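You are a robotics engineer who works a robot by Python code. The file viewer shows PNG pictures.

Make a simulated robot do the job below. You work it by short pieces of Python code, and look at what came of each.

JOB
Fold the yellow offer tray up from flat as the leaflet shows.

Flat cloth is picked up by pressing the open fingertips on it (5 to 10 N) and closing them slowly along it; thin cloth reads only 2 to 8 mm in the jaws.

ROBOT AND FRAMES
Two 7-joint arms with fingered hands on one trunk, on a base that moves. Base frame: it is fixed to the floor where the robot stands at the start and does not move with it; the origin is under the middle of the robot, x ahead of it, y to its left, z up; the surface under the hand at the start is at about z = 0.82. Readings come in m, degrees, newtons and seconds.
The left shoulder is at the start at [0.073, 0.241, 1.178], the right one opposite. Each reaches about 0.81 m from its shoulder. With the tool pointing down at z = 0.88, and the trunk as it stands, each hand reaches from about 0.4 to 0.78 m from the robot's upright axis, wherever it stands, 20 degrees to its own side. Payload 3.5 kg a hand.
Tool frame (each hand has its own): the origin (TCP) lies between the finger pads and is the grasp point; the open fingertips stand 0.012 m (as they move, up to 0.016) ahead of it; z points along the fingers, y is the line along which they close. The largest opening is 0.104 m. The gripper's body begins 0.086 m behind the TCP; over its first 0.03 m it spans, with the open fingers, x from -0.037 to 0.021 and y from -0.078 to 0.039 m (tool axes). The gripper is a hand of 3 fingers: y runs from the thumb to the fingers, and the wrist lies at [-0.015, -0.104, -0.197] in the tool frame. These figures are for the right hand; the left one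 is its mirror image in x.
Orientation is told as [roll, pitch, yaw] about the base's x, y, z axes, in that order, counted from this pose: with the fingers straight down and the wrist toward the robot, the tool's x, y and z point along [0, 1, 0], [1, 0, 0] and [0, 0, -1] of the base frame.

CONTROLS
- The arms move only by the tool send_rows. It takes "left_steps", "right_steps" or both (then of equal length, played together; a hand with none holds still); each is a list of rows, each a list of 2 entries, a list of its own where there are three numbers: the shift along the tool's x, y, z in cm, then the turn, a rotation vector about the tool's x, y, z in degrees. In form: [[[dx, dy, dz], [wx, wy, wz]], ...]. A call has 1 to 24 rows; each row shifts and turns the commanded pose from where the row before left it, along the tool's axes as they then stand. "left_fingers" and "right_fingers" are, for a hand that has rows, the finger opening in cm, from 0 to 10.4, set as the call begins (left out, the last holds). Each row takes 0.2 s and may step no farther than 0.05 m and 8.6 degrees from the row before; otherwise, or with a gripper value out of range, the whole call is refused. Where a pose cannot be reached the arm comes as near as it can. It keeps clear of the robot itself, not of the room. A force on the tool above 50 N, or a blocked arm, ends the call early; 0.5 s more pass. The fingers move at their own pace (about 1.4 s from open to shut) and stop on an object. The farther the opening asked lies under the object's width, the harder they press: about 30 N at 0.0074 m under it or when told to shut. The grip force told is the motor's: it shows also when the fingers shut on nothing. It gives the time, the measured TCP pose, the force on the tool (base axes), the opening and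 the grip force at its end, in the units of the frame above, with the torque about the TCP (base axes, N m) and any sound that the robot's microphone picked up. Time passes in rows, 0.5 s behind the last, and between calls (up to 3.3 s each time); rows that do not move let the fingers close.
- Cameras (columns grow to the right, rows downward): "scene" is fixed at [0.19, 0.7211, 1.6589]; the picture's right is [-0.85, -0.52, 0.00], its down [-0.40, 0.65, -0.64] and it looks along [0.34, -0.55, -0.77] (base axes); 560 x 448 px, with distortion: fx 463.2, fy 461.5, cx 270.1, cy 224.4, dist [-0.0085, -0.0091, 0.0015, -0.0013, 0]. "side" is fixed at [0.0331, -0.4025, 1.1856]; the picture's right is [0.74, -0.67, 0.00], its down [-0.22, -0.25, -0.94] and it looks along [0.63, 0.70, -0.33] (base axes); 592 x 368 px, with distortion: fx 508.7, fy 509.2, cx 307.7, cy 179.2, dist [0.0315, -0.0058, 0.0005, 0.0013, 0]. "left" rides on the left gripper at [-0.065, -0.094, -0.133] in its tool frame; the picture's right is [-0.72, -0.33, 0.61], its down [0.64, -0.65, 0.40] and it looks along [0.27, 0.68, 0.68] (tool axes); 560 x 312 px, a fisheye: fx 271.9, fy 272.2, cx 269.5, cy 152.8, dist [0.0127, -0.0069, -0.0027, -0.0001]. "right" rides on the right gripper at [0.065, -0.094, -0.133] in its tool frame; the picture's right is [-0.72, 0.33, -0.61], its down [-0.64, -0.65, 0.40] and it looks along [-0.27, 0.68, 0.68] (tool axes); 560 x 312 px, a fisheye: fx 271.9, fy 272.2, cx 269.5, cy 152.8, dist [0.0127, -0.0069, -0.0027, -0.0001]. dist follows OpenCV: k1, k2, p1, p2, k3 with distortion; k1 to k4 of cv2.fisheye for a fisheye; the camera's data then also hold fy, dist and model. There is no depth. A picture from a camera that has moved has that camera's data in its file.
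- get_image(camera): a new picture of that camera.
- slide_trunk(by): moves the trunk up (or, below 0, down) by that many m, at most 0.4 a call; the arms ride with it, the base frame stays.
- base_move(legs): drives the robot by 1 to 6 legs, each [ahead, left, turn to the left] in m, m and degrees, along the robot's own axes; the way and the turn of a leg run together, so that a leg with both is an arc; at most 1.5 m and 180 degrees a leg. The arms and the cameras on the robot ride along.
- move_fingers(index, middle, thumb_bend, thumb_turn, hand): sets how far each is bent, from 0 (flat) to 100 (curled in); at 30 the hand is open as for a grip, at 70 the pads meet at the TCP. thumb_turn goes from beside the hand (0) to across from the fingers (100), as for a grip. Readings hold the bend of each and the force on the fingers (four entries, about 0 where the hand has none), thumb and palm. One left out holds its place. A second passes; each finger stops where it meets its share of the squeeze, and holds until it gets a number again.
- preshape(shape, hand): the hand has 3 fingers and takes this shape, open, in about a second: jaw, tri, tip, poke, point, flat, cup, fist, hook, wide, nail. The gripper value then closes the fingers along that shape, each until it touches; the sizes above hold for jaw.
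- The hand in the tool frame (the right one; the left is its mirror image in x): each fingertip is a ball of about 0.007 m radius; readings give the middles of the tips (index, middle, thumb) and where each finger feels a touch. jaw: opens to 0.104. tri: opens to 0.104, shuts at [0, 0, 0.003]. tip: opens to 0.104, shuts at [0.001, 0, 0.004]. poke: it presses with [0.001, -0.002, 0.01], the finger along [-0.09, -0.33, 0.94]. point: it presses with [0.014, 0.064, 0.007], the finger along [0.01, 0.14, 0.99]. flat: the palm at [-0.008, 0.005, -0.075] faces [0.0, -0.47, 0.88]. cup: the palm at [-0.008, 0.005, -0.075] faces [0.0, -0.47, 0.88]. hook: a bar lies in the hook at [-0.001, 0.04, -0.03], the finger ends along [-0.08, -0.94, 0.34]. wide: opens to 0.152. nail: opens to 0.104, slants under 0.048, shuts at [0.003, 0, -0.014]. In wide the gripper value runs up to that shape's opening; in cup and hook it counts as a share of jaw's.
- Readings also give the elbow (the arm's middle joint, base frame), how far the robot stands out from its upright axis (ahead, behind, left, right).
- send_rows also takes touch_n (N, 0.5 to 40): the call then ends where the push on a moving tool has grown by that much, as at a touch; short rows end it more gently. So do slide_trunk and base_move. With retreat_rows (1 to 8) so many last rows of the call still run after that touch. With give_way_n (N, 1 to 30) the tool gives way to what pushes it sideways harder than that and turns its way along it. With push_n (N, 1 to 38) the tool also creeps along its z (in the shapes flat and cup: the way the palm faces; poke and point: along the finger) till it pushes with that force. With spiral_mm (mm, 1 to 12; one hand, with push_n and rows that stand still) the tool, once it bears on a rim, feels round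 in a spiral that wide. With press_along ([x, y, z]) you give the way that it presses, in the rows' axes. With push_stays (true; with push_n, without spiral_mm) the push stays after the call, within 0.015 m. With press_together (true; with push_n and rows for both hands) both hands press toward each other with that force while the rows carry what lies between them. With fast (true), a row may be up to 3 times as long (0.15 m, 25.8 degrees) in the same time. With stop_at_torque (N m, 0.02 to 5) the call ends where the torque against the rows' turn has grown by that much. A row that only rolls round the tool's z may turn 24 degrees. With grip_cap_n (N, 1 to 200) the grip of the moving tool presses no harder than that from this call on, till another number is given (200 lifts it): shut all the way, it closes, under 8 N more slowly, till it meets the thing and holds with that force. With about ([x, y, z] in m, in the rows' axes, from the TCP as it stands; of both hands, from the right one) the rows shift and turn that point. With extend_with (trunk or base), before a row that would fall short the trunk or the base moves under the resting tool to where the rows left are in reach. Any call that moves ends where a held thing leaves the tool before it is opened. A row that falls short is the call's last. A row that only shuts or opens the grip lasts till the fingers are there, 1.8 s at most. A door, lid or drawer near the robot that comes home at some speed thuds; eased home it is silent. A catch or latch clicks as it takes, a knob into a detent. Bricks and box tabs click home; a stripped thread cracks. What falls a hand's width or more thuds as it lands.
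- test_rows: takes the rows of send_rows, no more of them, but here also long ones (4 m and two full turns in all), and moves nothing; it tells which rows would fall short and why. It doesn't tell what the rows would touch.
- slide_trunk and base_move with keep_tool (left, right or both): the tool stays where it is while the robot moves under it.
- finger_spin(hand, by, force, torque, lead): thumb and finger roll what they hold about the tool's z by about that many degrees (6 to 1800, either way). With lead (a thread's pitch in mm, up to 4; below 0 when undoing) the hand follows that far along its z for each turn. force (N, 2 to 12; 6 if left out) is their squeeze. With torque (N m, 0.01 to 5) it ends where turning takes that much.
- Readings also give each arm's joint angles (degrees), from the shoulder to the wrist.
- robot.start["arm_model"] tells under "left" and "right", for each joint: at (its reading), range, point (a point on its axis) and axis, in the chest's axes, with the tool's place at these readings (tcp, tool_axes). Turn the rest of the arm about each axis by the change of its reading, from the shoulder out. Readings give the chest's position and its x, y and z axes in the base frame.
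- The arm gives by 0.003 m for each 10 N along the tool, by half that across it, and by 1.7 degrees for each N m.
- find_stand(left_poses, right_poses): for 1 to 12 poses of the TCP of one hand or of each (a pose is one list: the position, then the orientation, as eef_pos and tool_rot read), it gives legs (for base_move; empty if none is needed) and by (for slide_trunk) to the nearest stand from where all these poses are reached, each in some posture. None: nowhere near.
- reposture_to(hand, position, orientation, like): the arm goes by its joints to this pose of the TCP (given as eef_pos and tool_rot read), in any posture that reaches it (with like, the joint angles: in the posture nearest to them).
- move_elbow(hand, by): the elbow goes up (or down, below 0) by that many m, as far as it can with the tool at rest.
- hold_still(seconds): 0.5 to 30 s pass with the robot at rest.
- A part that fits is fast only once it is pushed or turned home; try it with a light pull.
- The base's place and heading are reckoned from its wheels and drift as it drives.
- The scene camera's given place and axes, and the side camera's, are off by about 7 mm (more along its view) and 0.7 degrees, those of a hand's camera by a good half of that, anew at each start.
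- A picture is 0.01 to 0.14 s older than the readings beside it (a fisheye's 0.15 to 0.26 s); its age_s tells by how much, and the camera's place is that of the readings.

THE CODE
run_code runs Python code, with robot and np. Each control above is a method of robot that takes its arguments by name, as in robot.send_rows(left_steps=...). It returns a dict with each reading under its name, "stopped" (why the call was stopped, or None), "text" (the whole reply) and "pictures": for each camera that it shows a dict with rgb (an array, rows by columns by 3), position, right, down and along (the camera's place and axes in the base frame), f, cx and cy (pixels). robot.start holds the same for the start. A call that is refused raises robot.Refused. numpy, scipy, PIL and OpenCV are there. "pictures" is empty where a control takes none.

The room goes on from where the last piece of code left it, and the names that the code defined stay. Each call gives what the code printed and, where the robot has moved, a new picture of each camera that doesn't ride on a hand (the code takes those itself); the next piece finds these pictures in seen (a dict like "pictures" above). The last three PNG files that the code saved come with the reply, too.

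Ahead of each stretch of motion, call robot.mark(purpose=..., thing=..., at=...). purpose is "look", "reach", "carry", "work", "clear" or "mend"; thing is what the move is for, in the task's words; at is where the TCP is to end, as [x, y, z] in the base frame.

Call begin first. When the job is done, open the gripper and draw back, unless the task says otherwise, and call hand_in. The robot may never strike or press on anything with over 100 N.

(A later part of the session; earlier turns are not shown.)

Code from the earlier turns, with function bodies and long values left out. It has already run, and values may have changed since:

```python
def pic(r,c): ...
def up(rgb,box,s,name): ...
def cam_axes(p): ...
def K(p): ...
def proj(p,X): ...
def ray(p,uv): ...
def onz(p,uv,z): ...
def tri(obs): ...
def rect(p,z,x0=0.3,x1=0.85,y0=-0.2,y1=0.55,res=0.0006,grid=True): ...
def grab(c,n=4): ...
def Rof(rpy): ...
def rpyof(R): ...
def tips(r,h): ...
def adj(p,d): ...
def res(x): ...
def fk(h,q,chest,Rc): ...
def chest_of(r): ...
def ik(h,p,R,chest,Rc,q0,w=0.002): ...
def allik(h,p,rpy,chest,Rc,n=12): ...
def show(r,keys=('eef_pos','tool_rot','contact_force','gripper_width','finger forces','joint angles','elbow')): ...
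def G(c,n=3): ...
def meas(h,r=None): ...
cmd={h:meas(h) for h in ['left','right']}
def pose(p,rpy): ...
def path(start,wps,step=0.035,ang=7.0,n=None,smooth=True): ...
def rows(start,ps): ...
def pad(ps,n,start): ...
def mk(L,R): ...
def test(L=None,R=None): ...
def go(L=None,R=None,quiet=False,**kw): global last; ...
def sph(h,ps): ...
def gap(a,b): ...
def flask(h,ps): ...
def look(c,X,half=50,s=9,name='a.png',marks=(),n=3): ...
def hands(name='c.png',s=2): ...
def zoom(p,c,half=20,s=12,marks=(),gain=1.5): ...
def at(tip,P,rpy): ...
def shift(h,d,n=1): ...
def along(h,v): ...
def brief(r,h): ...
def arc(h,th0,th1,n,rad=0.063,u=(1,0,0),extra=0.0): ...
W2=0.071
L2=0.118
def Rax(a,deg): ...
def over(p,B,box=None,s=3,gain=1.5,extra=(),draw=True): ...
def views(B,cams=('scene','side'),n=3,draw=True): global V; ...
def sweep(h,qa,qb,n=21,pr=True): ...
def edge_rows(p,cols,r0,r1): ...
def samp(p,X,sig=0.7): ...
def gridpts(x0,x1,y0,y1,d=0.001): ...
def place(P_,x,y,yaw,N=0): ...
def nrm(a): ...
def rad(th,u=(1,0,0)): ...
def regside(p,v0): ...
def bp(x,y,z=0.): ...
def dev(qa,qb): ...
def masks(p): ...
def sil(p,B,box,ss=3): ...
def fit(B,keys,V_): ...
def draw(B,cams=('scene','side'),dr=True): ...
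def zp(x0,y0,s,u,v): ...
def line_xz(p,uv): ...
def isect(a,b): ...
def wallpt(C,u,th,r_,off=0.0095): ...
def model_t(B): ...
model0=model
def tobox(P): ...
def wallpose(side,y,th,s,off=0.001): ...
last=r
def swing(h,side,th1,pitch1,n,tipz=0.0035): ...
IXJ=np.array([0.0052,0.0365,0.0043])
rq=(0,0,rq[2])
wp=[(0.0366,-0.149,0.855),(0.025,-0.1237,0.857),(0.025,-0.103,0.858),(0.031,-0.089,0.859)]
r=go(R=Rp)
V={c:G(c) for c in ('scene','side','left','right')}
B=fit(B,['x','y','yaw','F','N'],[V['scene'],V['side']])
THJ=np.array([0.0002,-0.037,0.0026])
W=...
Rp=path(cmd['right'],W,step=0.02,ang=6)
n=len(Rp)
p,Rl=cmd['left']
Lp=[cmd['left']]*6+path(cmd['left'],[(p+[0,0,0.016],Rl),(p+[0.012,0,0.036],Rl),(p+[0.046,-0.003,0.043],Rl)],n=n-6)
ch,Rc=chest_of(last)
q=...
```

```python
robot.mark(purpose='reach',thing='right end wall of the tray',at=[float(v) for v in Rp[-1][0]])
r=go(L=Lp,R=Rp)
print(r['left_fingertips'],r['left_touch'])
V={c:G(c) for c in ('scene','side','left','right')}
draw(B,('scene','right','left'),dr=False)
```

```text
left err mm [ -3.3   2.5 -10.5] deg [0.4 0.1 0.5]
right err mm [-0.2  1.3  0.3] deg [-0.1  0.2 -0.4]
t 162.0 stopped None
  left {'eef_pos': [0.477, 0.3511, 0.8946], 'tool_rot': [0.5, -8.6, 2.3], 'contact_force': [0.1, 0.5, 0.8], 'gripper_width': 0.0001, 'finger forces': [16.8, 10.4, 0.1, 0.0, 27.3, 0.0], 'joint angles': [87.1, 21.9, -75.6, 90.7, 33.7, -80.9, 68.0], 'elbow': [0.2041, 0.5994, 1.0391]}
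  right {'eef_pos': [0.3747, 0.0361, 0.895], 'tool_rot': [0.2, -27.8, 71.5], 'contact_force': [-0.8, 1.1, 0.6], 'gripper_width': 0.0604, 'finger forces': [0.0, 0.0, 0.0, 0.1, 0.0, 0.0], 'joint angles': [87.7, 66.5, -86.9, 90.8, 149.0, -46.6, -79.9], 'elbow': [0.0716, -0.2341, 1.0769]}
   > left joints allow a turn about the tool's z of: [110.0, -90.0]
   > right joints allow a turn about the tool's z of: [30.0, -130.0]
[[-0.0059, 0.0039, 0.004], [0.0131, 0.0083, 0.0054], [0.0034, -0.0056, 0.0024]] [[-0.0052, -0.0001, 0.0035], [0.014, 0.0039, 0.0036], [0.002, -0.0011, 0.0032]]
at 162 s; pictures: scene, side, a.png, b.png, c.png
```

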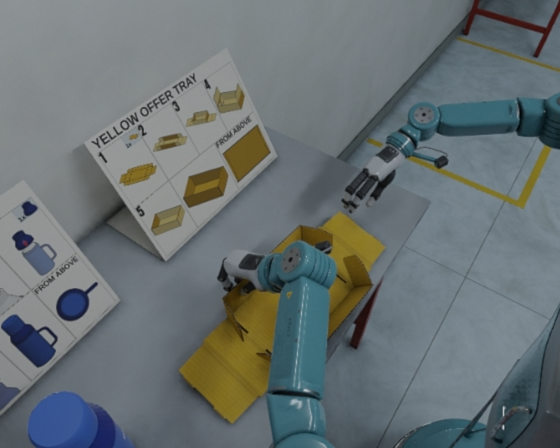

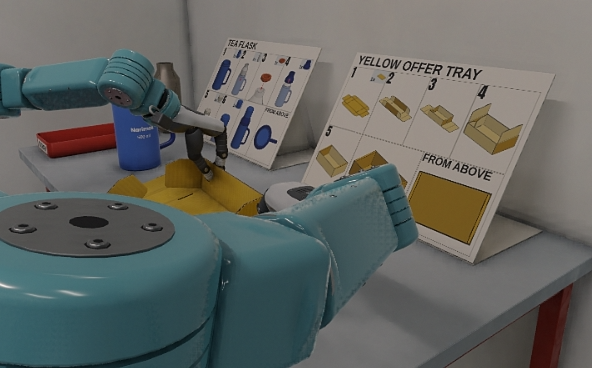

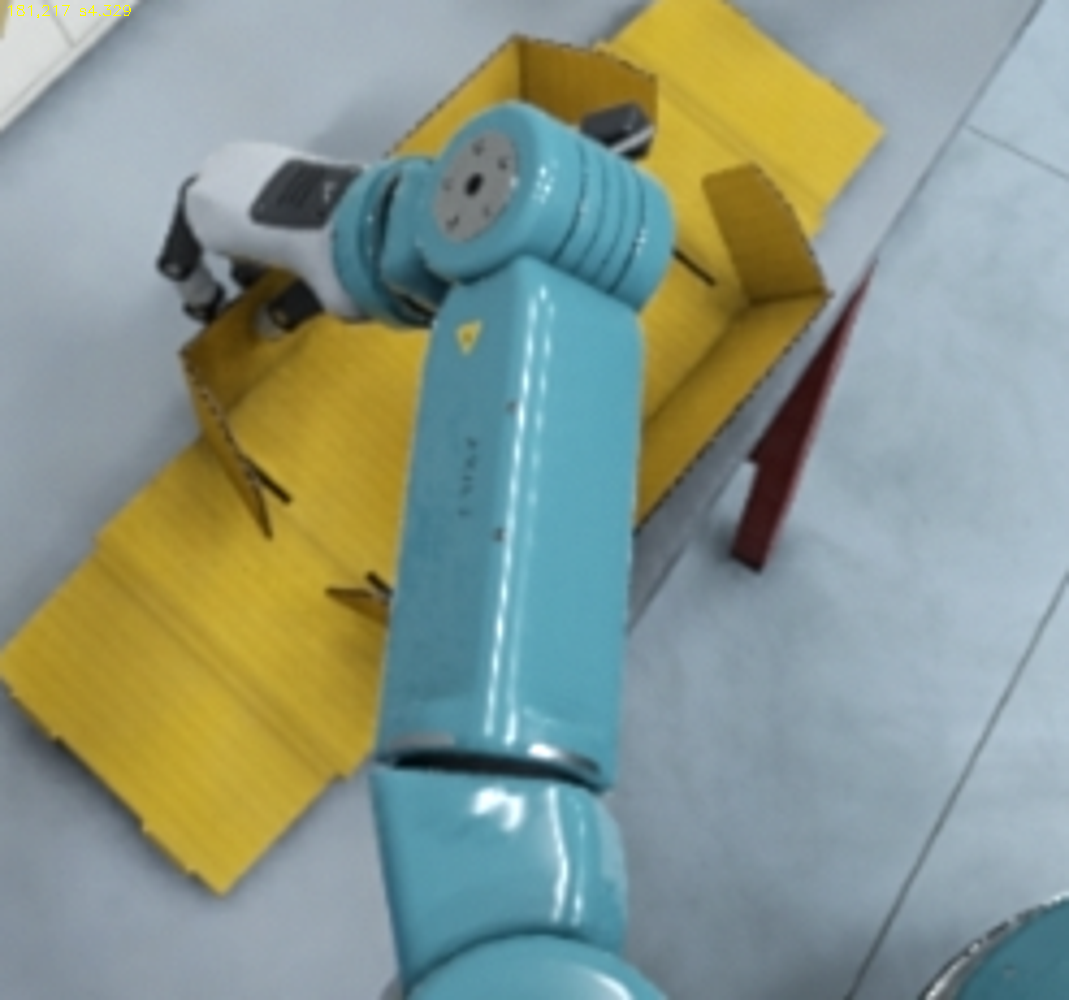

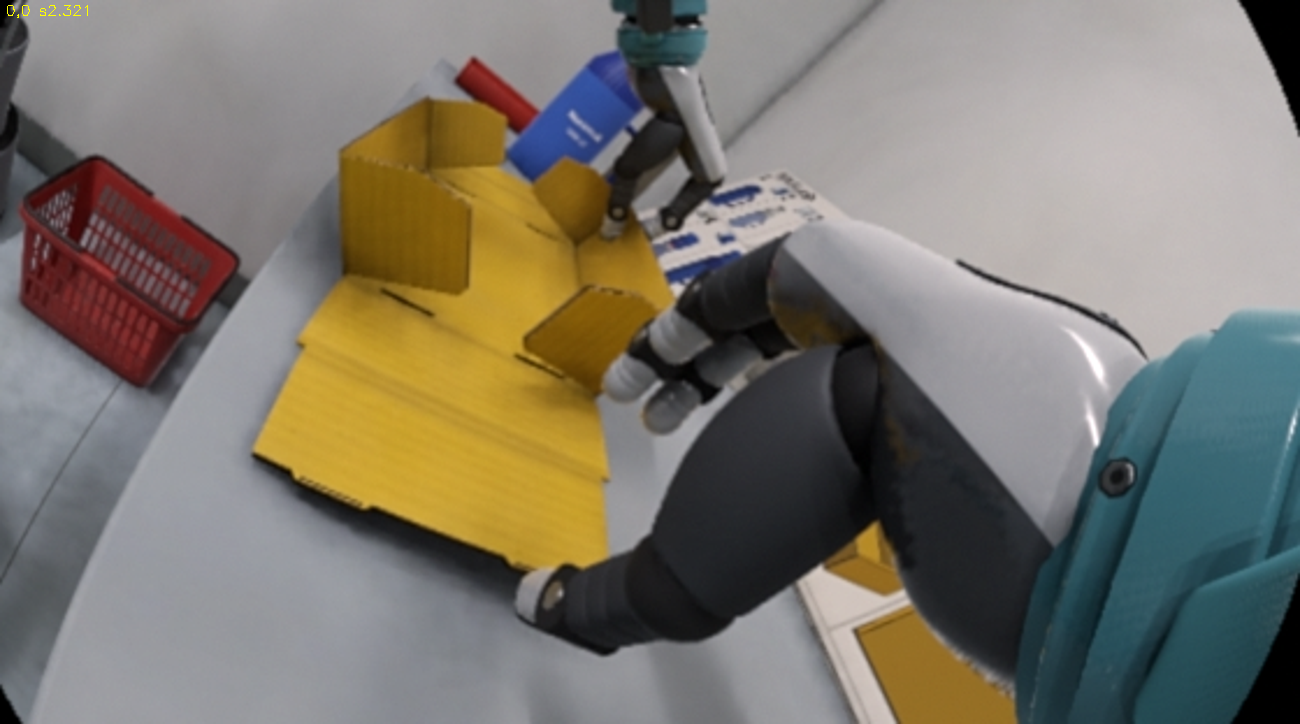

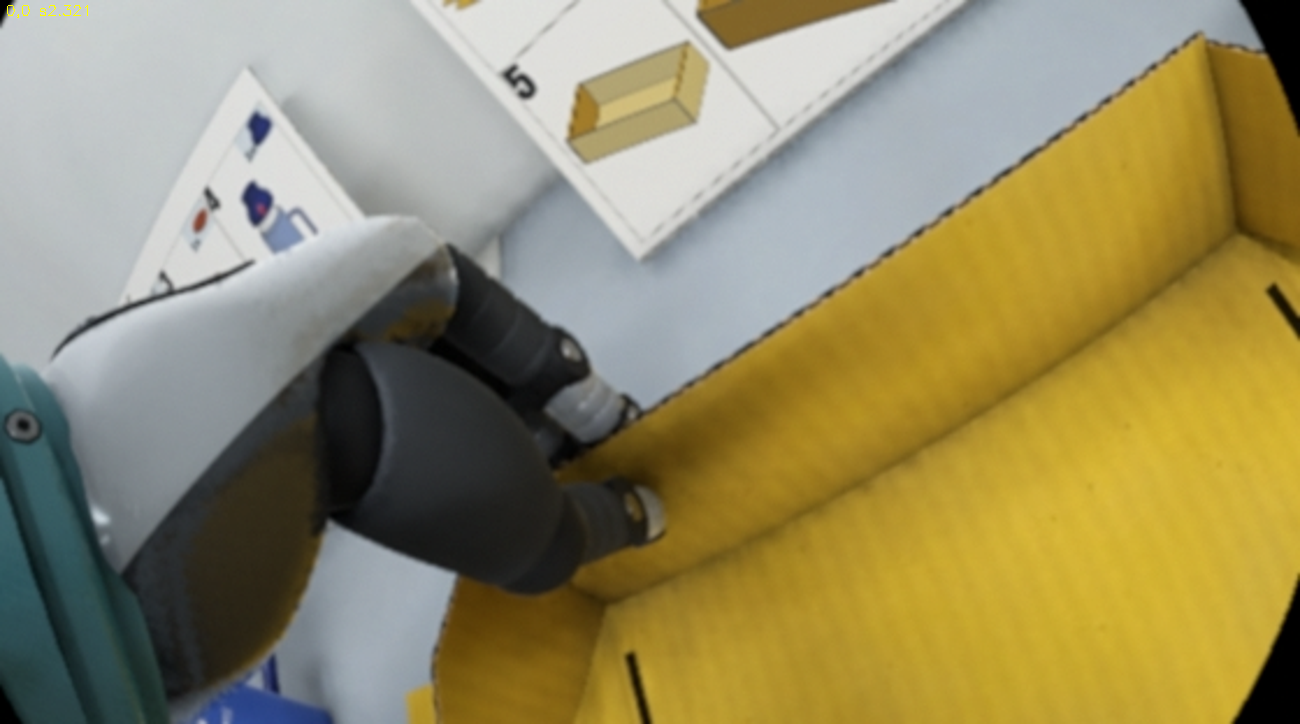

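```python
def Tbox(B):
    Rz=Rax([0,0,1],B['yaw']); c=np.array([B['x'],B['y'],B.get('z',0.8224)]); o=c+Rz@[-W2,0,0]
    Rt=Rax(Rz@[1,0,0],B.get('rol',0.))@Rax(Rz@[0,-1,0],B.get('tip',0.))
    return Rz,c,o,Rt
def model(B):
    M=model0(B); Rz,c,o,Rt=Tbox(B)
    return {k:(v-o)@Rt.T+o for k,v in M.items()}
def bt(P,B_=None):
    Rz,c,o,Rt=Tbox(B_ or B); return (Rz@np.array(P,float)+c-o)@Rt.T+o
B.update(x=0.385,y=0.30,yaw=-11,tip=13,rol=0.,z=0.8224,F=62,FR=66,N=65)
B=fit(B,['x','y','yaw','tip','z','rol'],[V['scene'],V['right']])
B=fit(B,['x','y','yaw','tip','z','rol','F','N'],[V['scene'],V['right'],V['side']])
draw(B,('scene','right','left'))
print(np.round([bt((x,-0.249,0)) for x in (-0.066,0,0.038,0.066)],4))
```

```text
{'x': 0.3966, 'y': 0.2944, 'yaw': -8.3986, 'N': 65, 'NR': 71, 'NL': 71, 'tip': 12.9625, 'F': 62, 'FL': 71, 'FR': 66, 'rol': -0.0711, 'z': 0.8193} 3916
{'x': 0.3972, 'y': 0.2942, 'yaw': -8.5413, 'N': 65.8115, 'NR': 71, 'NL': 71, 'tip': 12.538, 'F': 73.6085, 'FL': 71, 'FR': 66, 'rol': 0.0155, 'z': 0.8206} 6694
[[0.2948 0.0578 0.8216]
 [0.3585 0.0482 0.8359]
 [0.3952 0.0427 0.8442]
 [0.4223 0.0386 0.8503]]
at 162 s; pictures: a.png, b.png, c.png
```

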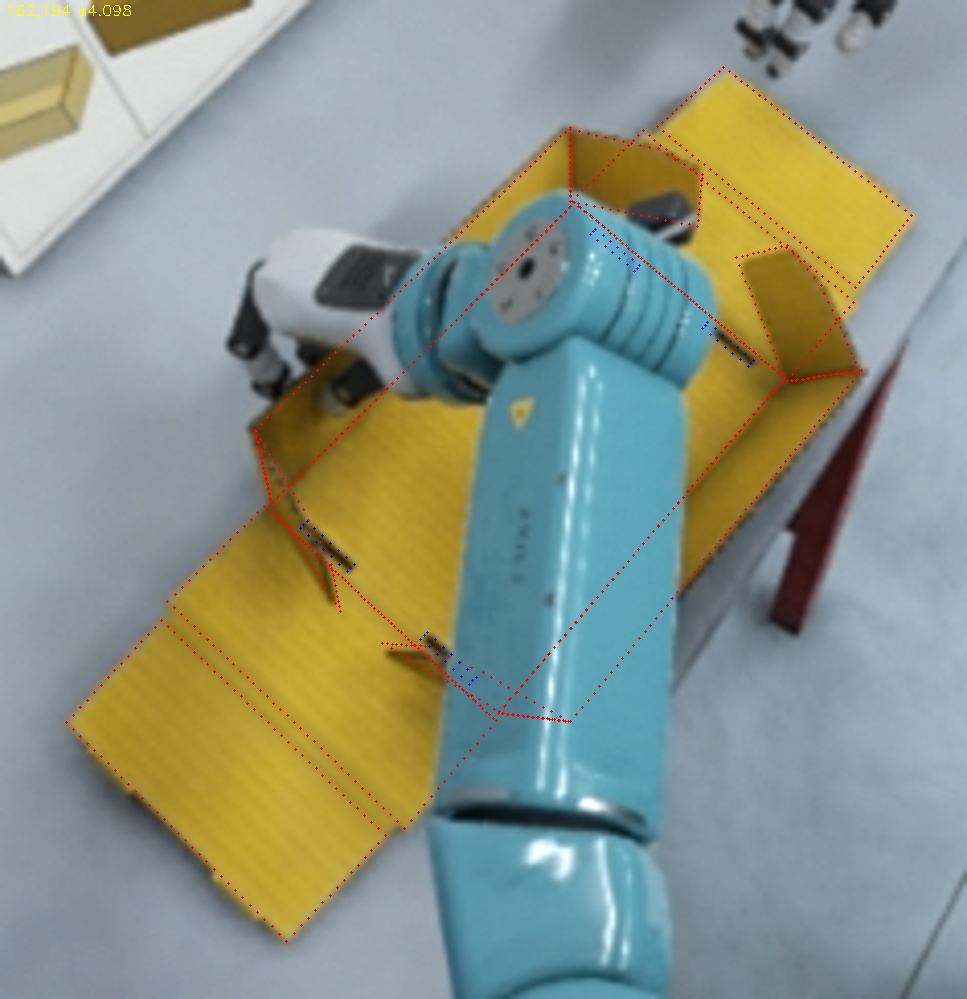

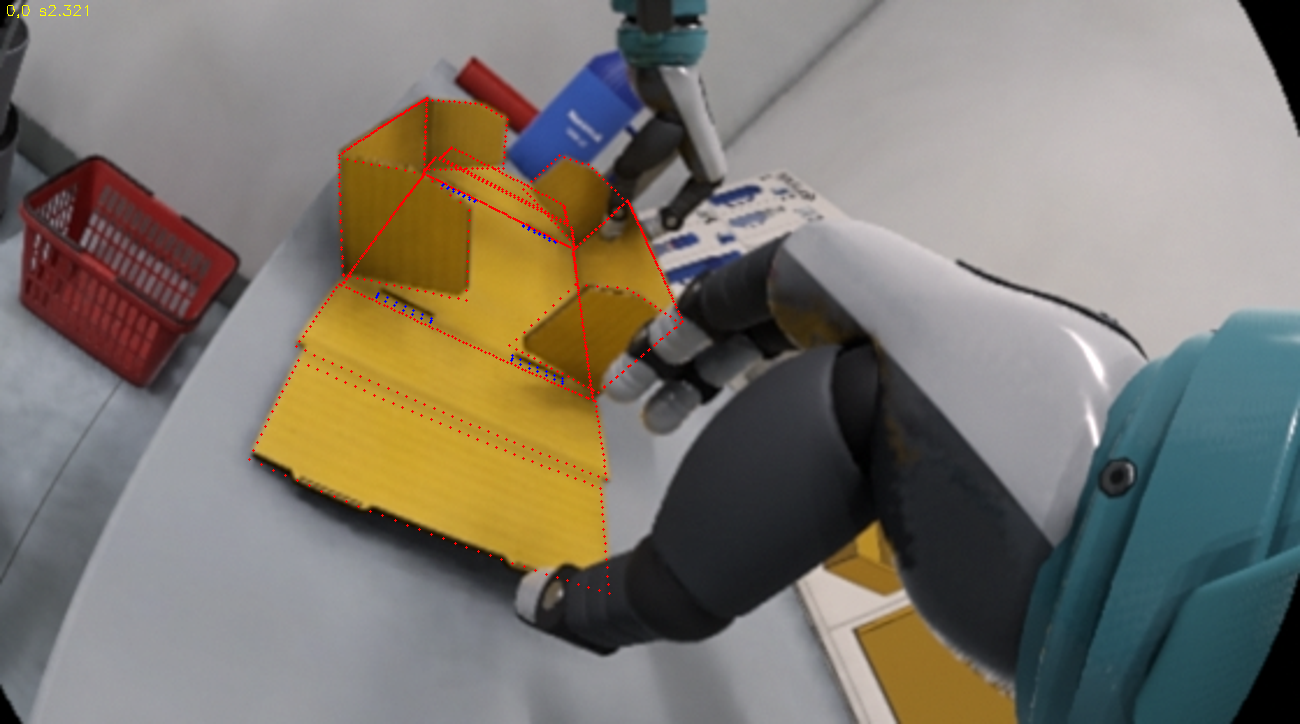

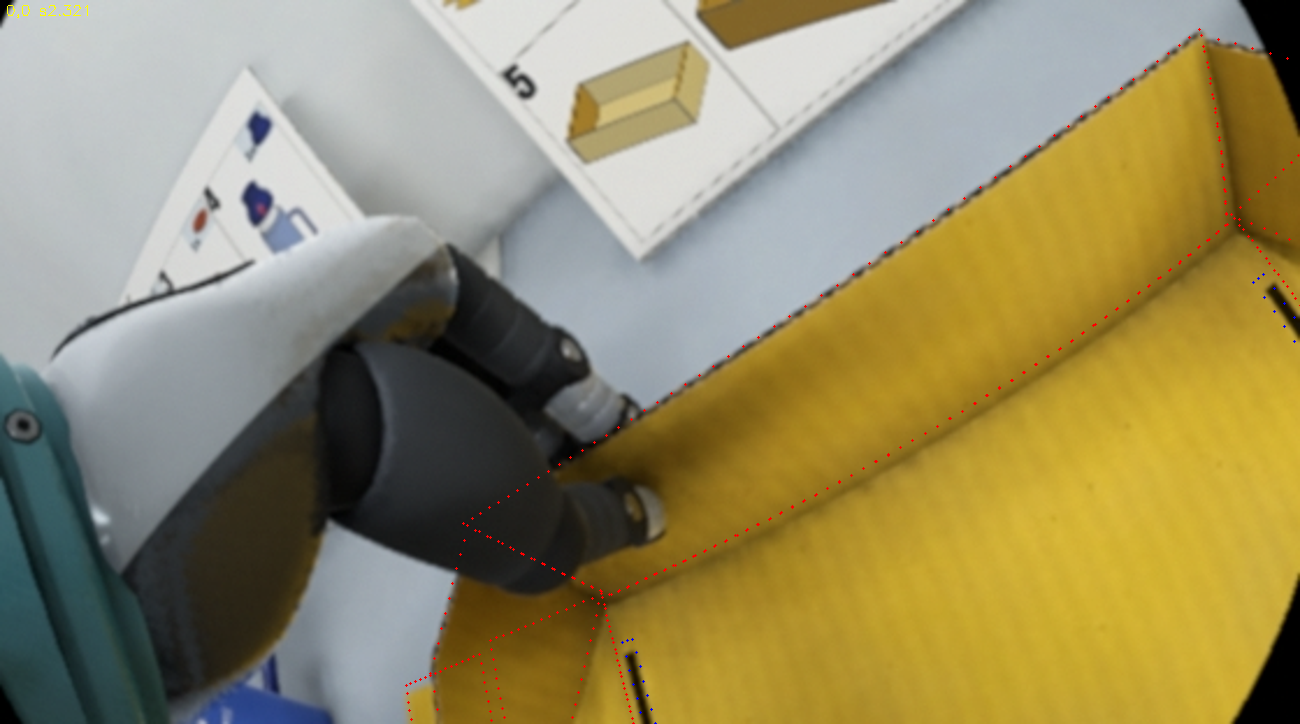

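```python
B.update(z=0.8224,tip=12.5)
cmd['left']=meas('left'); cmd['right']=meas('right')
E=bt((0.05,-0.249,0)); ey=Rax([0,0,1],B['yaw'])@[0,1,0]; E0=np.array([E[0],E[1],0]); print(E)
rs=(0,-33,76)
W=[at(THJ,E0-0.026*ey+[-0.008,0,0.847],(0,-32,75)),at(THJ,E0-0.015*ey+[0,0,0.8335],rs),at(THJ,E0+0.009*ey+[0,0,0.8325],rs)]
Rp=path(cmd['right'],W,step=0.014)
print(len(Rp)); test(R=Rp)
robot.mark(purpose='reach',thing='right end wall of the tray',at=[float(v) for v in Rp[-1][0]])
r=go(R=Rp)
print(np.round(tips(r,'right'),4))
V={c:G(c) for c in ('scene','side','left','right')}
draw(B,('scene','right'),dr=False)
```

```text
[0.40682598 0.04095452 0.84852183]
7
every row is in reach
right fingertips at the last pose, as now bent (base frame): [[0.418, 0.113, 0.872], [0.435, 0.109, 0.872], [0.409, 0.05, 0.831]]
right err mm [-0.   1.3 -1.2] deg [-0.  -0.1  0.3]
t 163.7 stopped None
  left {'eef_pos': [0.4771, 0.3512, 0.8944], 'tool_rot': [0.5, -8.6, 2.3], 'contact_force': [0.5, 0.9, 0.2], 'gripper_width': 0.0001, 'finger forces': [16.9, 10.8, 0.1, 0.1, 27.6, 0.0], 'joint angles': [88.3, 22.2, -76.9, 91.0, 34.6, -80.6, 68.8], 'elbow': [0.2093, 0.6015, 1.0446]}
  right {'eef_pos': [0.4155, 0.0798, 0.8536], 'tool_rot': [-0.1, -33.0, 76.4], 'contact_force': [-0.7, -0.9, 0.5], 'gripper_width': 0.0604, 'finger forces': [0.0, 0.1, 0.0, 0.1, 0.4, 0.0], 'joint angles': [73.4, 51.2, -70.6, 73.5, 145.5, -54.6, -86.5], 'elbow': [0.1188, -0.1918, 1.0111]}
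   > right joints allow a turn about the tool's z of: [40.0, -100.0]
[[0.4182 0.1131 0.8699]
 [0.4343 0.1092 0.8702]
 [0.4089 0.0505 0.8306]]
at 164 s; pictures: scene, side, a.png, b.png
```

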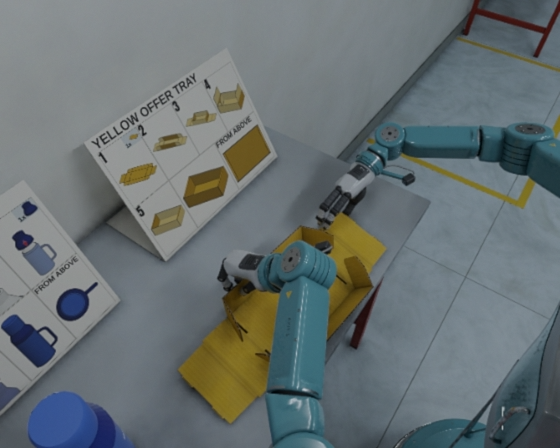

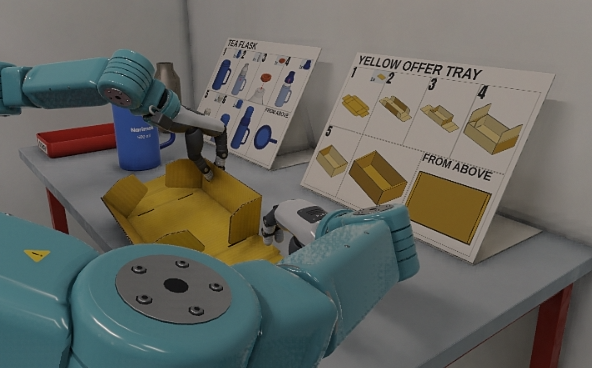

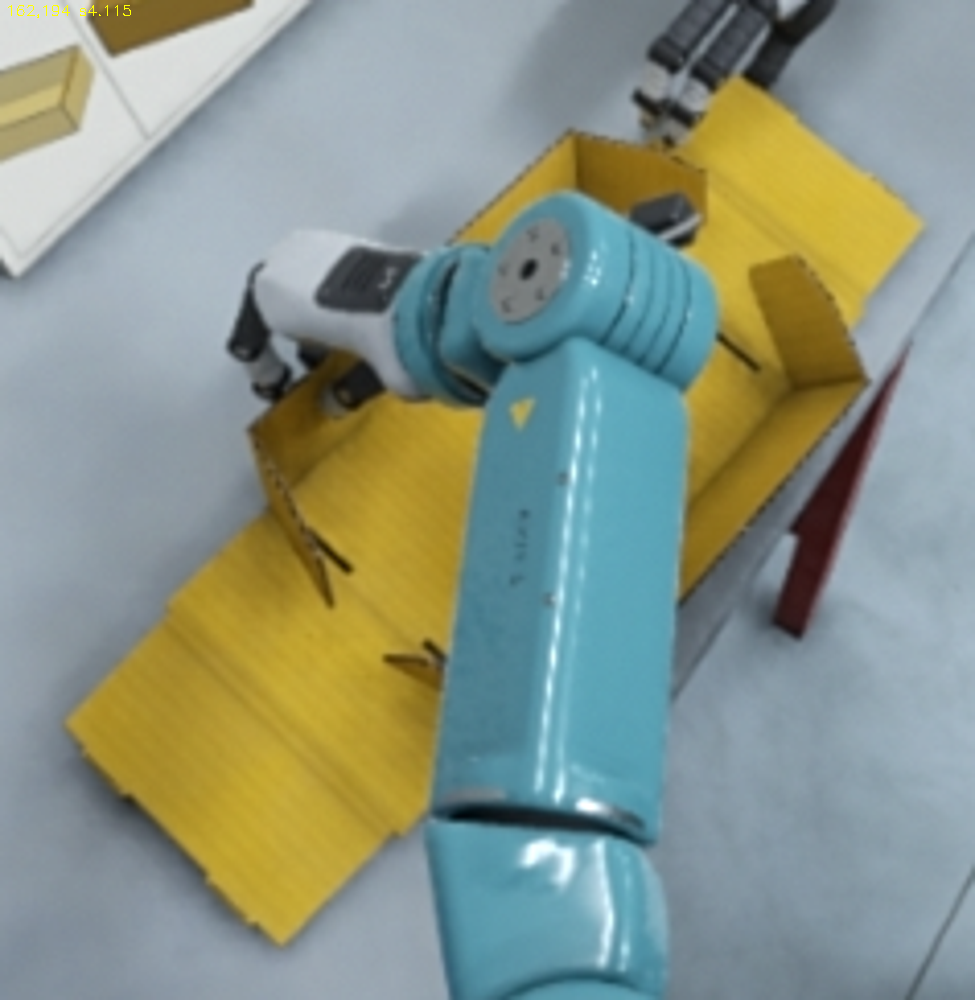

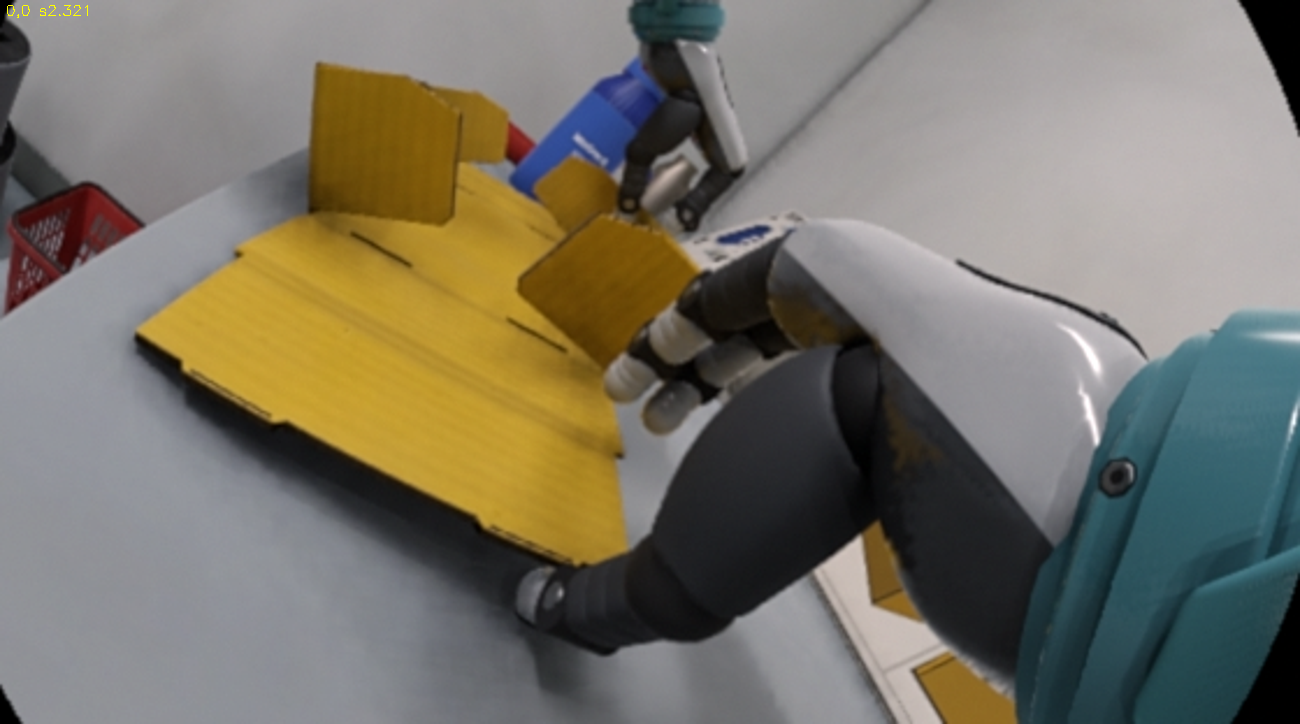

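```python
B=fit(B,['x','y','yaw','tip','rol'],[V['scene'],V['right'],V['side']])
def tobox3(P,B_=None):
    Rz,c,o,Rt=Tbox(B_ or B); return ((np.array(P)-o)@Rt+o-c)@Rz
print(np.round(tobox3(tips(last,'right')),4),last['right_touch'])
tch=last['right_touch'][2]
if tch is not None and len(np.shape(tch))==1: print('touch box',tobox3(meas('right')[0]+meas('right')[1]@np.array(tch,float)))
print(np.round(tobox3(tips(last,'left')),4))
draw(B,('scene','right','left'))
```

```text
{'x': 0.3956, 'y': 0.2967, 'yaw': -9.3905, 'N': 65.8115, 'NR': 71, 'NL': 71, 'tip': 11.4344, 'F': 73.6085, 'FL': 71, 'FR': 66, 'rol': 0.153, 'z': 0.8224} 7330
[[ 0.0593 -0.1774  0.0226]
 [ 0.0756 -0.1785  0.0196]
 [ 0.0526 -0.2407 -0.016 ]] [None, None, [0.0017, -0.0356, -0.0143]]
touch box [ 5.29773744e-02 -2.48097214e-01 -1.16383698e-04]
[[0.0877 0.0624 0.0377]
 [0.0882 0.0819 0.037 ]
 [0.0766 0.0696 0.0402]]
at 164 s; pictures: a.png, b.png, c.png
```

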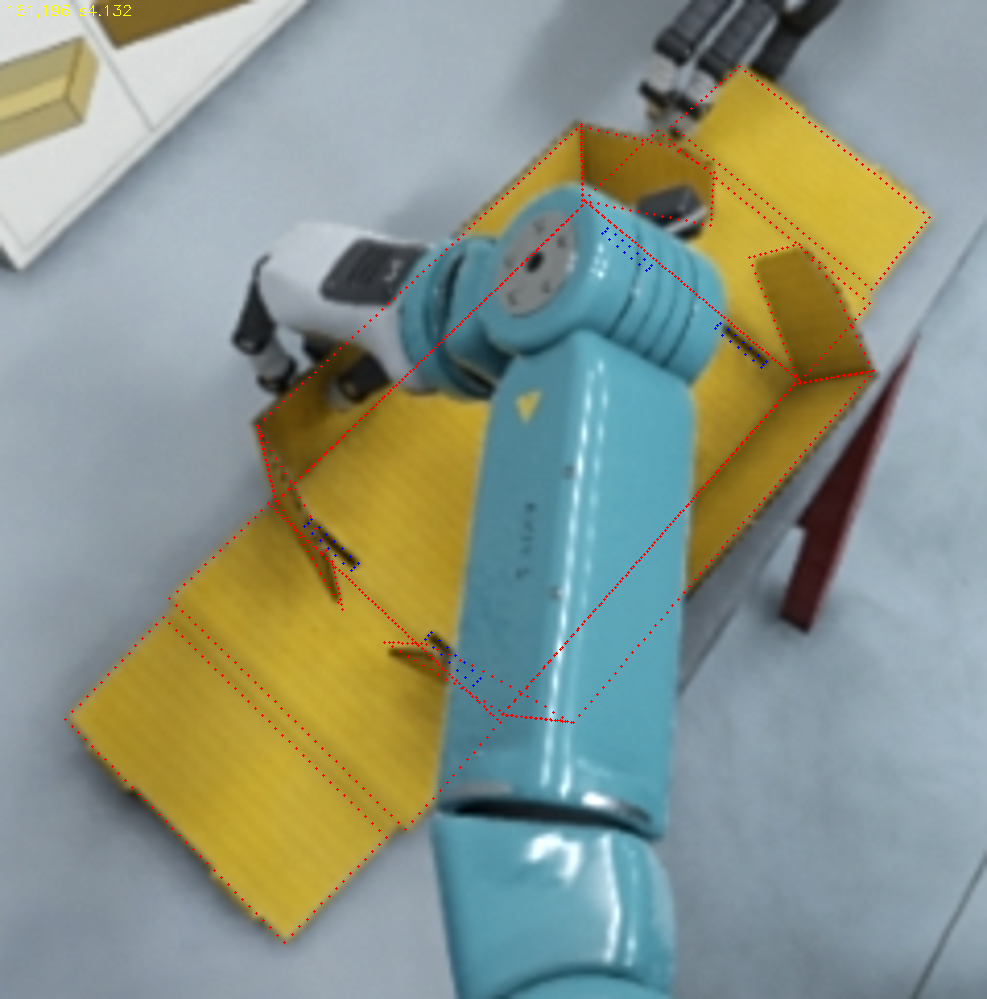

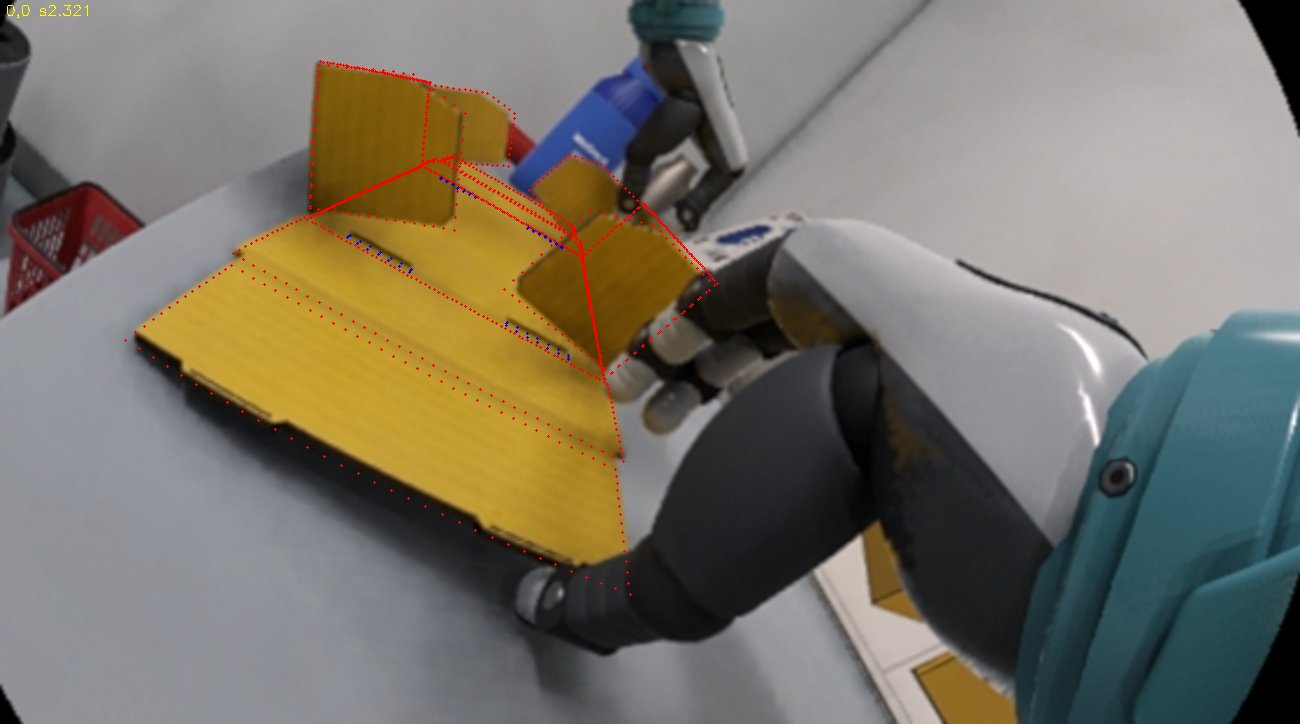

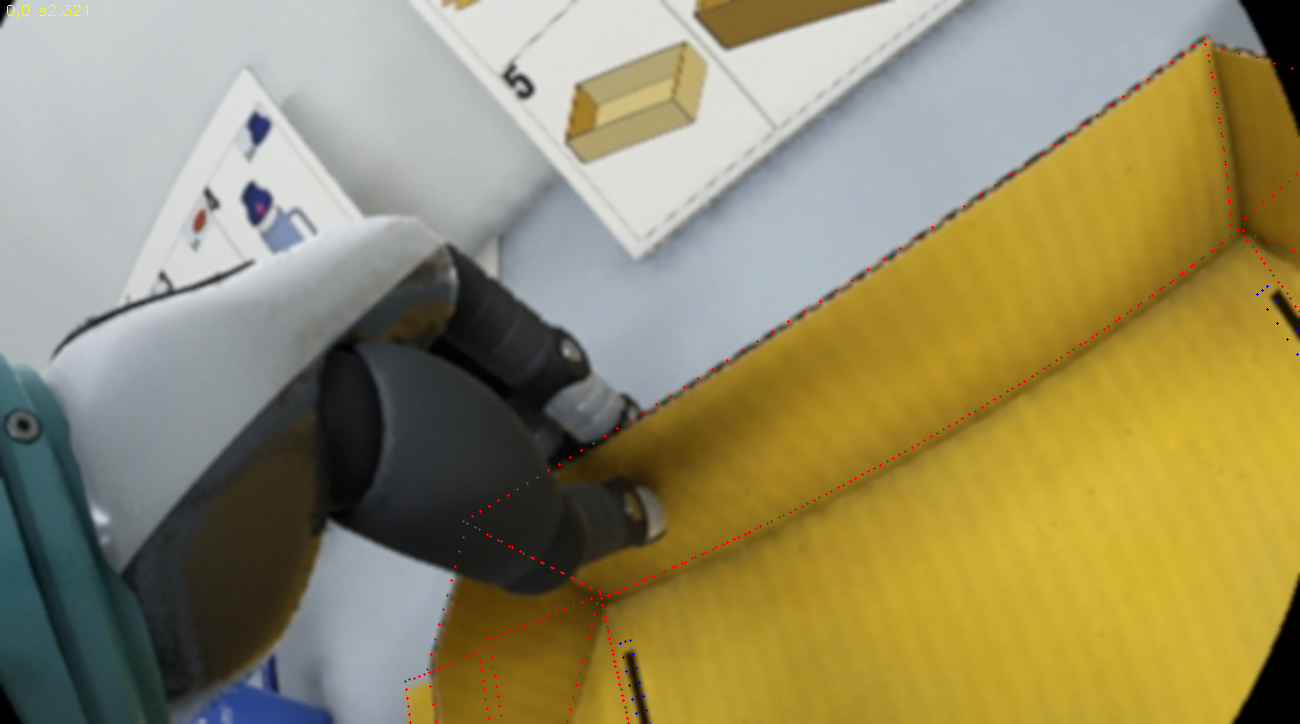

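```python
cmd['left']=meas('left'); cmd['right']=meas('right')
ex=Rax([0,0,1],B['yaw'])@[1,0,0]; ey=Rax([0,0,1],B['yaw'])@[0,1,0]
p,Rl=cmd['left']; r0=np.array(rpyof(Rl))
Pl=(np.array([p[0],p[1],0.8535])+0.003*ex,Rof((0,-4,r0[2])))
Lp=path(cmd['left'],[Pl],n=8)
T=cmd['right'][0]+cmd['right'][1]@THJ
Rp=path(cmd['right'],[at(THJ,T+0.003*ey+[0,0,0.001],(0,-35,76.4))],n=8)
robot.mark(purpose='work',thing='right end wall of the tray',at=[float(v) for v in Rp[-1][0]])
r=go(L=Lp,R=Rp)
V={c:G(c) for c in ('scene','side','left','right')}
B.update(tip=0,rol=0,R=11,F=80,x=B['x']-0.003)
B=fit(B,['x','y','yaw','F','R'],[V['scene'],V['right'],V['side']])
def touchbox(r,h):
    p,R=meas(h,r); return [None if t is None else np.round(tobox3(p+R@np.array(t,float)),4).tolist() for t in r.get(h+'_touch',[None]*3)]
print(np.round(tobox3(tips(r,'right')),4),r.get('right_touch'),touchbox(r,'right'))
draw(B,('scene','right','left'))
```

```text
left err mm [ 2.7 -0.4  9. ] deg [-0.5 -0.5  0.4]
right err mm [ 1.9 -2.1  0.6] deg [-0.1 -0.2  0. ]
t 165.6 stopped None
  left {'eef_pos': [0.4828, 0.3503, 0.8625], 'tool_rot': [-0.5, -4.5, 2.7], 'contact_force': [2.1, -1.1, 13.9], 'gripper_width': 0.0001, 'finger forces': [19.5, 11.0, 0.1, 0.0, 32.2, 0.0], 'joint angles': [85.7, 20.3, -76.6, 84.8, 36.4, -77.4, 66.5], 'elbow': [0.2075, 0.5929, 1.0305]}
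  right {'eef_pos': [0.4177, 0.0799, 0.8562], 'tool_rot': [-0.3, -35.0, 76.6], 'contact_force': [-0.3, 1.0, -1.1], 'gripper_width': 0.0593, 'finger forces': [0.0, 0.0, 0.1, 0.0, 0.5, 0.1], 'joint angles': [68.8, 49.8, -63.7, 72.5, 142.8, -56.4, -86.2], 'elbow': [0.1172, -0.1819, 0.9998]}
   > left joints allow a turn about the tool's z of: [100.0, -80.0]
   > right joints allow a turn about the tool's z of: [40.0, -100.0]
{'x': 0.3912, 'y': 0.2959, 'yaw': -10.0977, 'N': 65.8115, 'NR': 71, 'NL': 71, 'tip': 0, 'F': 77.0141, 'FL': 71, 'FR': 66, 'rol': 0, 'z': 0.8224, 'R': 12.0347} 4721
[[ 0.0607 -0.1754  0.0512]
 [ 0.0772 -0.1763  0.0515]
 [ 0.0616 -0.2373  0.01  ]] [None, None, [0.0011, -0.0341, -0.0141]] [None, None, [0.0607, -0.2439, 0.0258]]
at 166 s; pictures: scene, side, a.png, b.png, c.png
```

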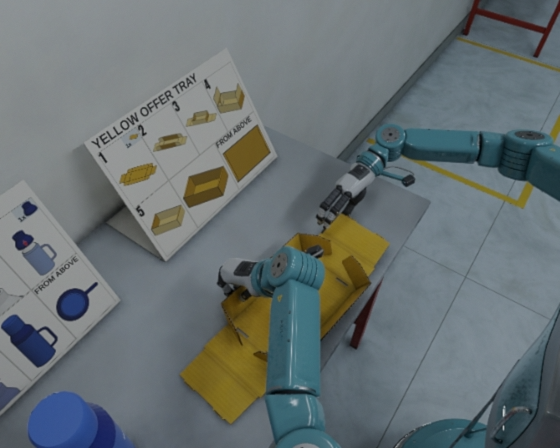

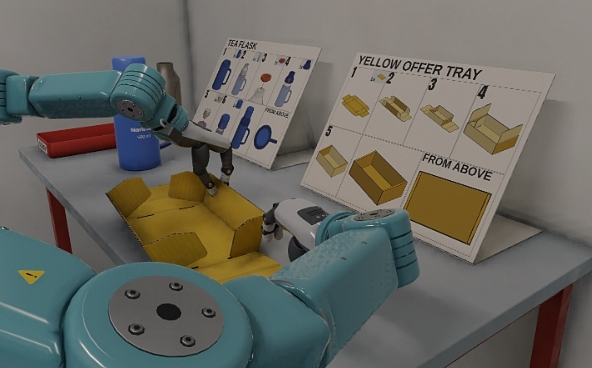

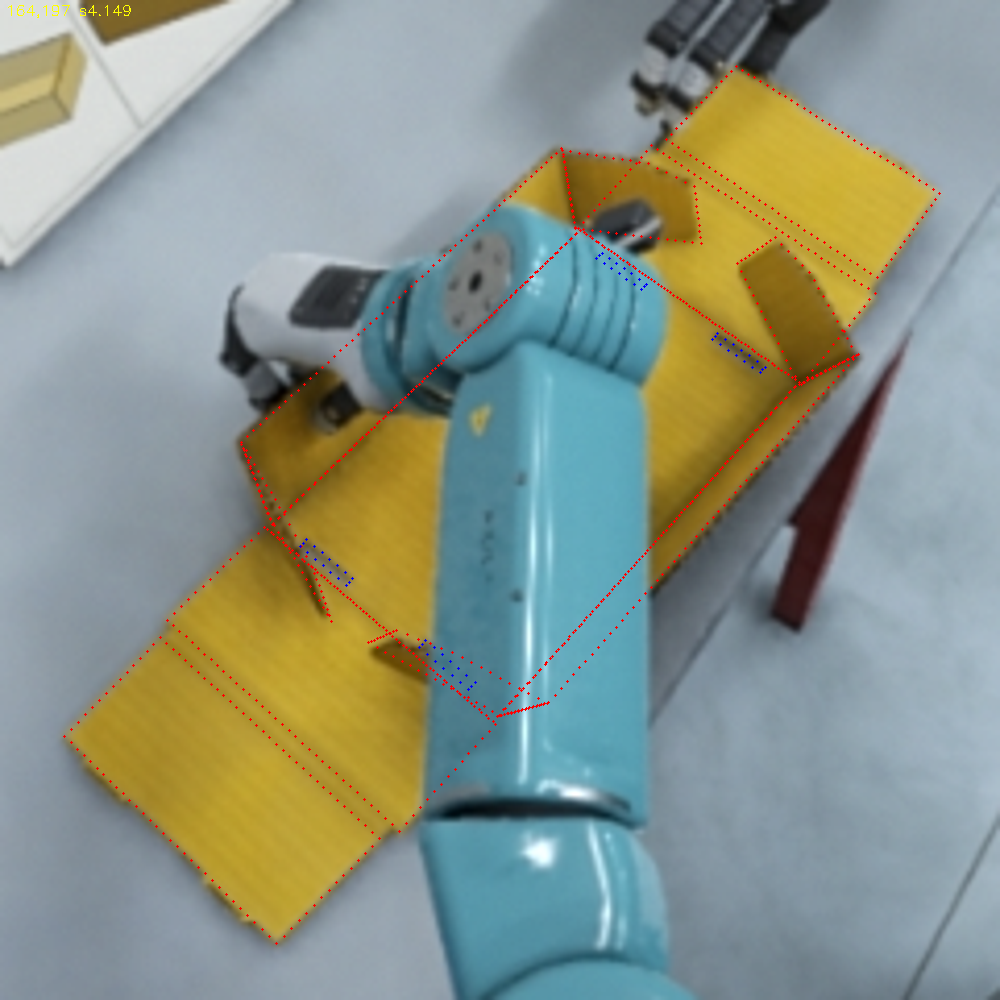

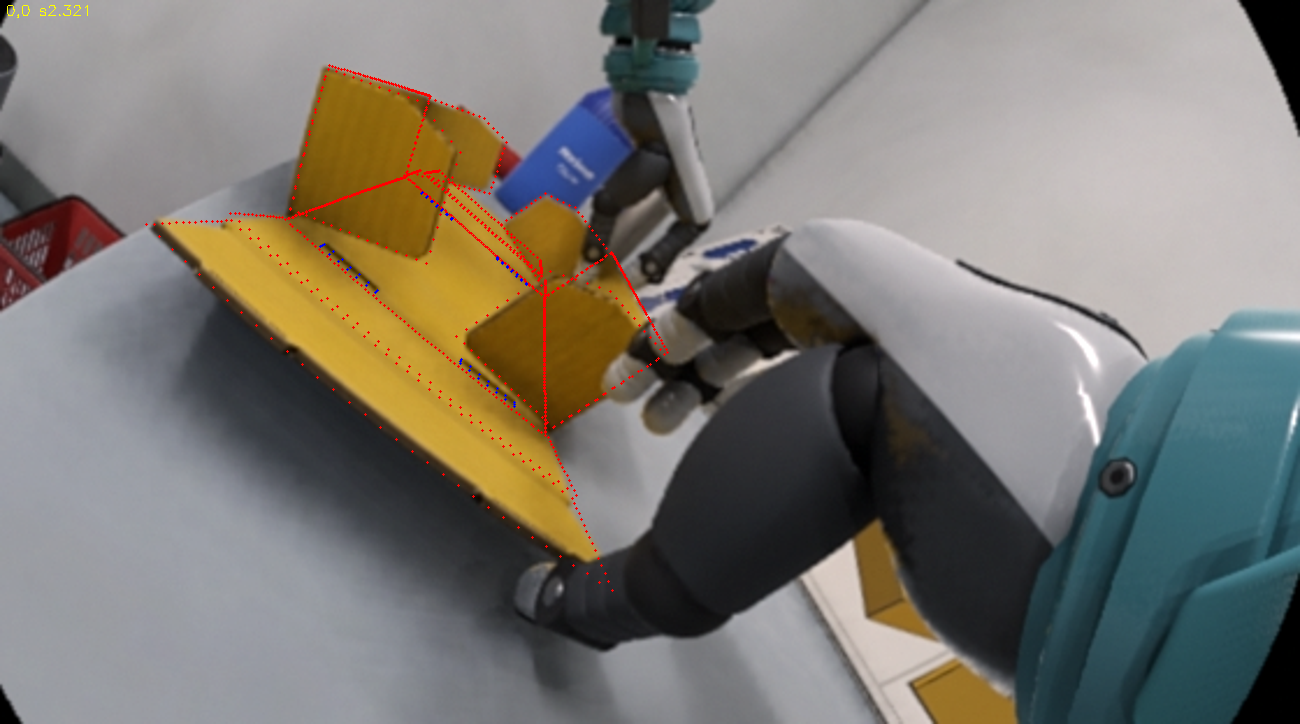

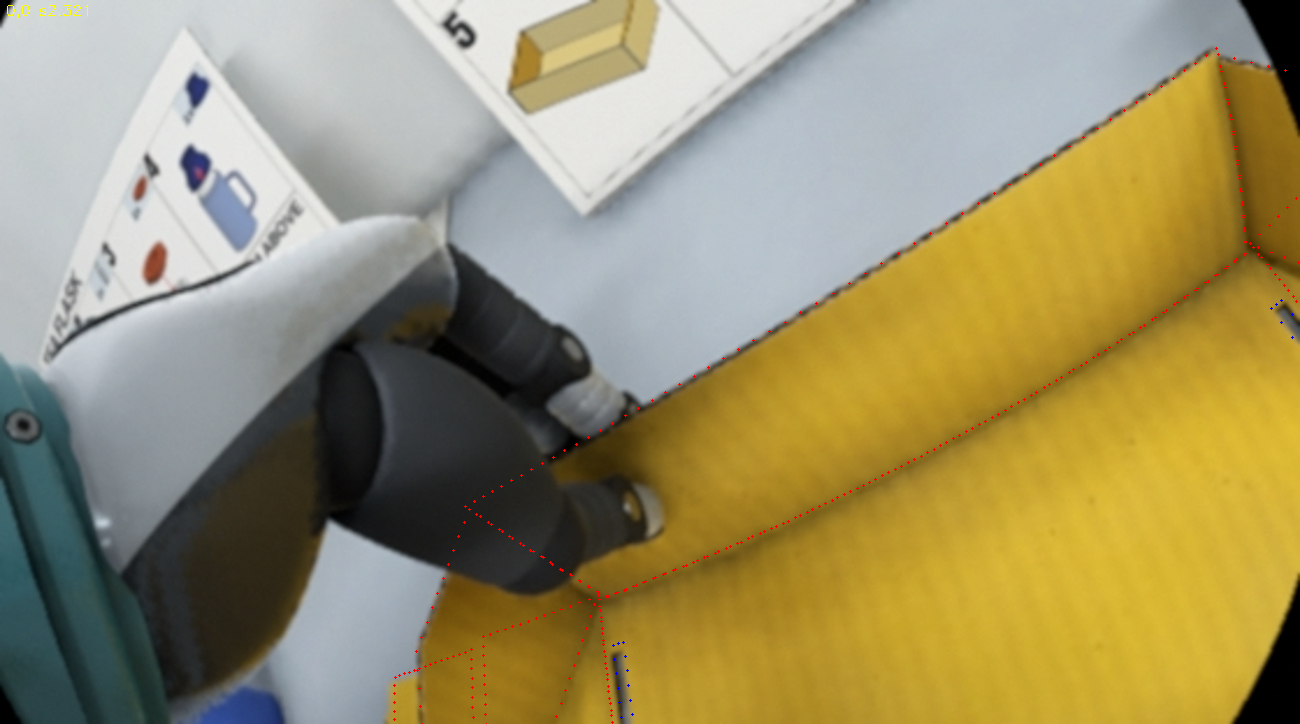

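```python
def endpt(e,x,th,r_,off):
    t=np.radians(th)   # e=-1 right end, +1 left end; off>0 = outside of the flap
    return bp(x,e*(L2+r_*np.cos(t)+off*np.sin(t)),0.8224+r_*np.sin(t)-off*np.cos(t))
cmd['left']=meas('left'); cmd['right']=meas('right')
W=[at(THJ,endpt(-1,x,th,0.118,off),(0,pt,78)) for x,th,off,pt in [(0.054,20,0.014,-35),(0.045,32,0.012,-35),(0.042,48,0.0105,-33),(0.042,65,0.010,-29)]]
Rp=path(cmd['right'],W,step=0.011)
Lp=shift('left',[0,0,-0.002],2)
print(len(Rp),gap(meas('left'),Rp[-1])); test(R=Rp)
robot.mark(purpose='work',thing='right end wall of the tray',at=[float(v) for v in Rp[-1][0]])
r=go(L=Lp,R=Rp)
V={c:G(c) for c in ('scene','side','left','right')}
B.update(R=62,Ri=6,FR=80,NR=75)
B=fit(B,['x','y','yaw','F','N','R','Ri'],[V['scene'],V['side']])
print(np.round(tobox3(tips(r,'right')),4),r.get('right_touch'),touchbox(r,'right'))
draw(B,('scene','side','left'))
```

```text
12 (np.float64(0.096), (5, 8))
every row is in reach
right fingertips at the last pose, as now bent (base frame): [[0.408, 0.18, 0.961], [0.425, 0.177, 0.961], [0.4, 0.116, 0.926]]
left err mm [-1.2 -2.   1.2] deg [ 0.2 -0.2 -0.6]
right err mm [-0.2 -0.3  3.6] deg [ 0.2 -0.  -0.1]
t 169.2 stopped None
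  left {'eef_pos': [0.4816, 0.3483, 0.8617], 'tool_rot': [-0.3, -4.7, 2.1], 'contact_force': [2.0, -1.6, 16.0], 'gripper_width': 0.0001, 'finger forces': [20.3, 11.9, 0.1, 0.0, 35.0, 0.0], 'joint angles': [85.7, 20.3, -76.7, 85.0, 36.2, -77.3, 66.3], 'elbow': [0.2057, 0.5937, 1.0291]}
  right {'eef_pos': [0.408, 0.1444, 0.9489], 'tool_rot': [0.0, -29.2, 77.9], 'contact_force': [-1.8, -0.9, 0.6], 'gripper_width': 0.0593, 'finger forces': [0.0, 0.0, 0.1, 0.1, 1.2, 0.1], 'joint angles': [84.1, 48.9, -69.7, 86.3, 130.9, -50.9, -60.5], 'elbow': [0.1423, -0.1765, 1.0493]}
   > left joints allow a turn about the tool's z of: [100.0, -80.0]
   > right joints allow a turn about the tool's z of: [30.0, -120.0]
{'x': 0.3872, 'y': 0.3009, 'yaw': -12.5024, 'N': 63.9668, 'NR': 75, 'NL': 71, 'tip': 0, 'F': 75.1582, 'FL': 71, 'FR': 80, 'rol': 0, 'z': 0.8224, 'R': 54.4063, 'Ri': 19.2777} 6543
[[ 0.0487 -0.1144  0.1406]
 [ 0.0653 -0.1142  0.1408]
 [ 0.0545 -0.1806  0.1048]] [None, None, [-0.0003, -0.0307, 0.0039]] [None, None, [0.0547, -0.1732, 0.1081]]
at 169 s; pictures: scene, side, a.png, b.png, c.png
```

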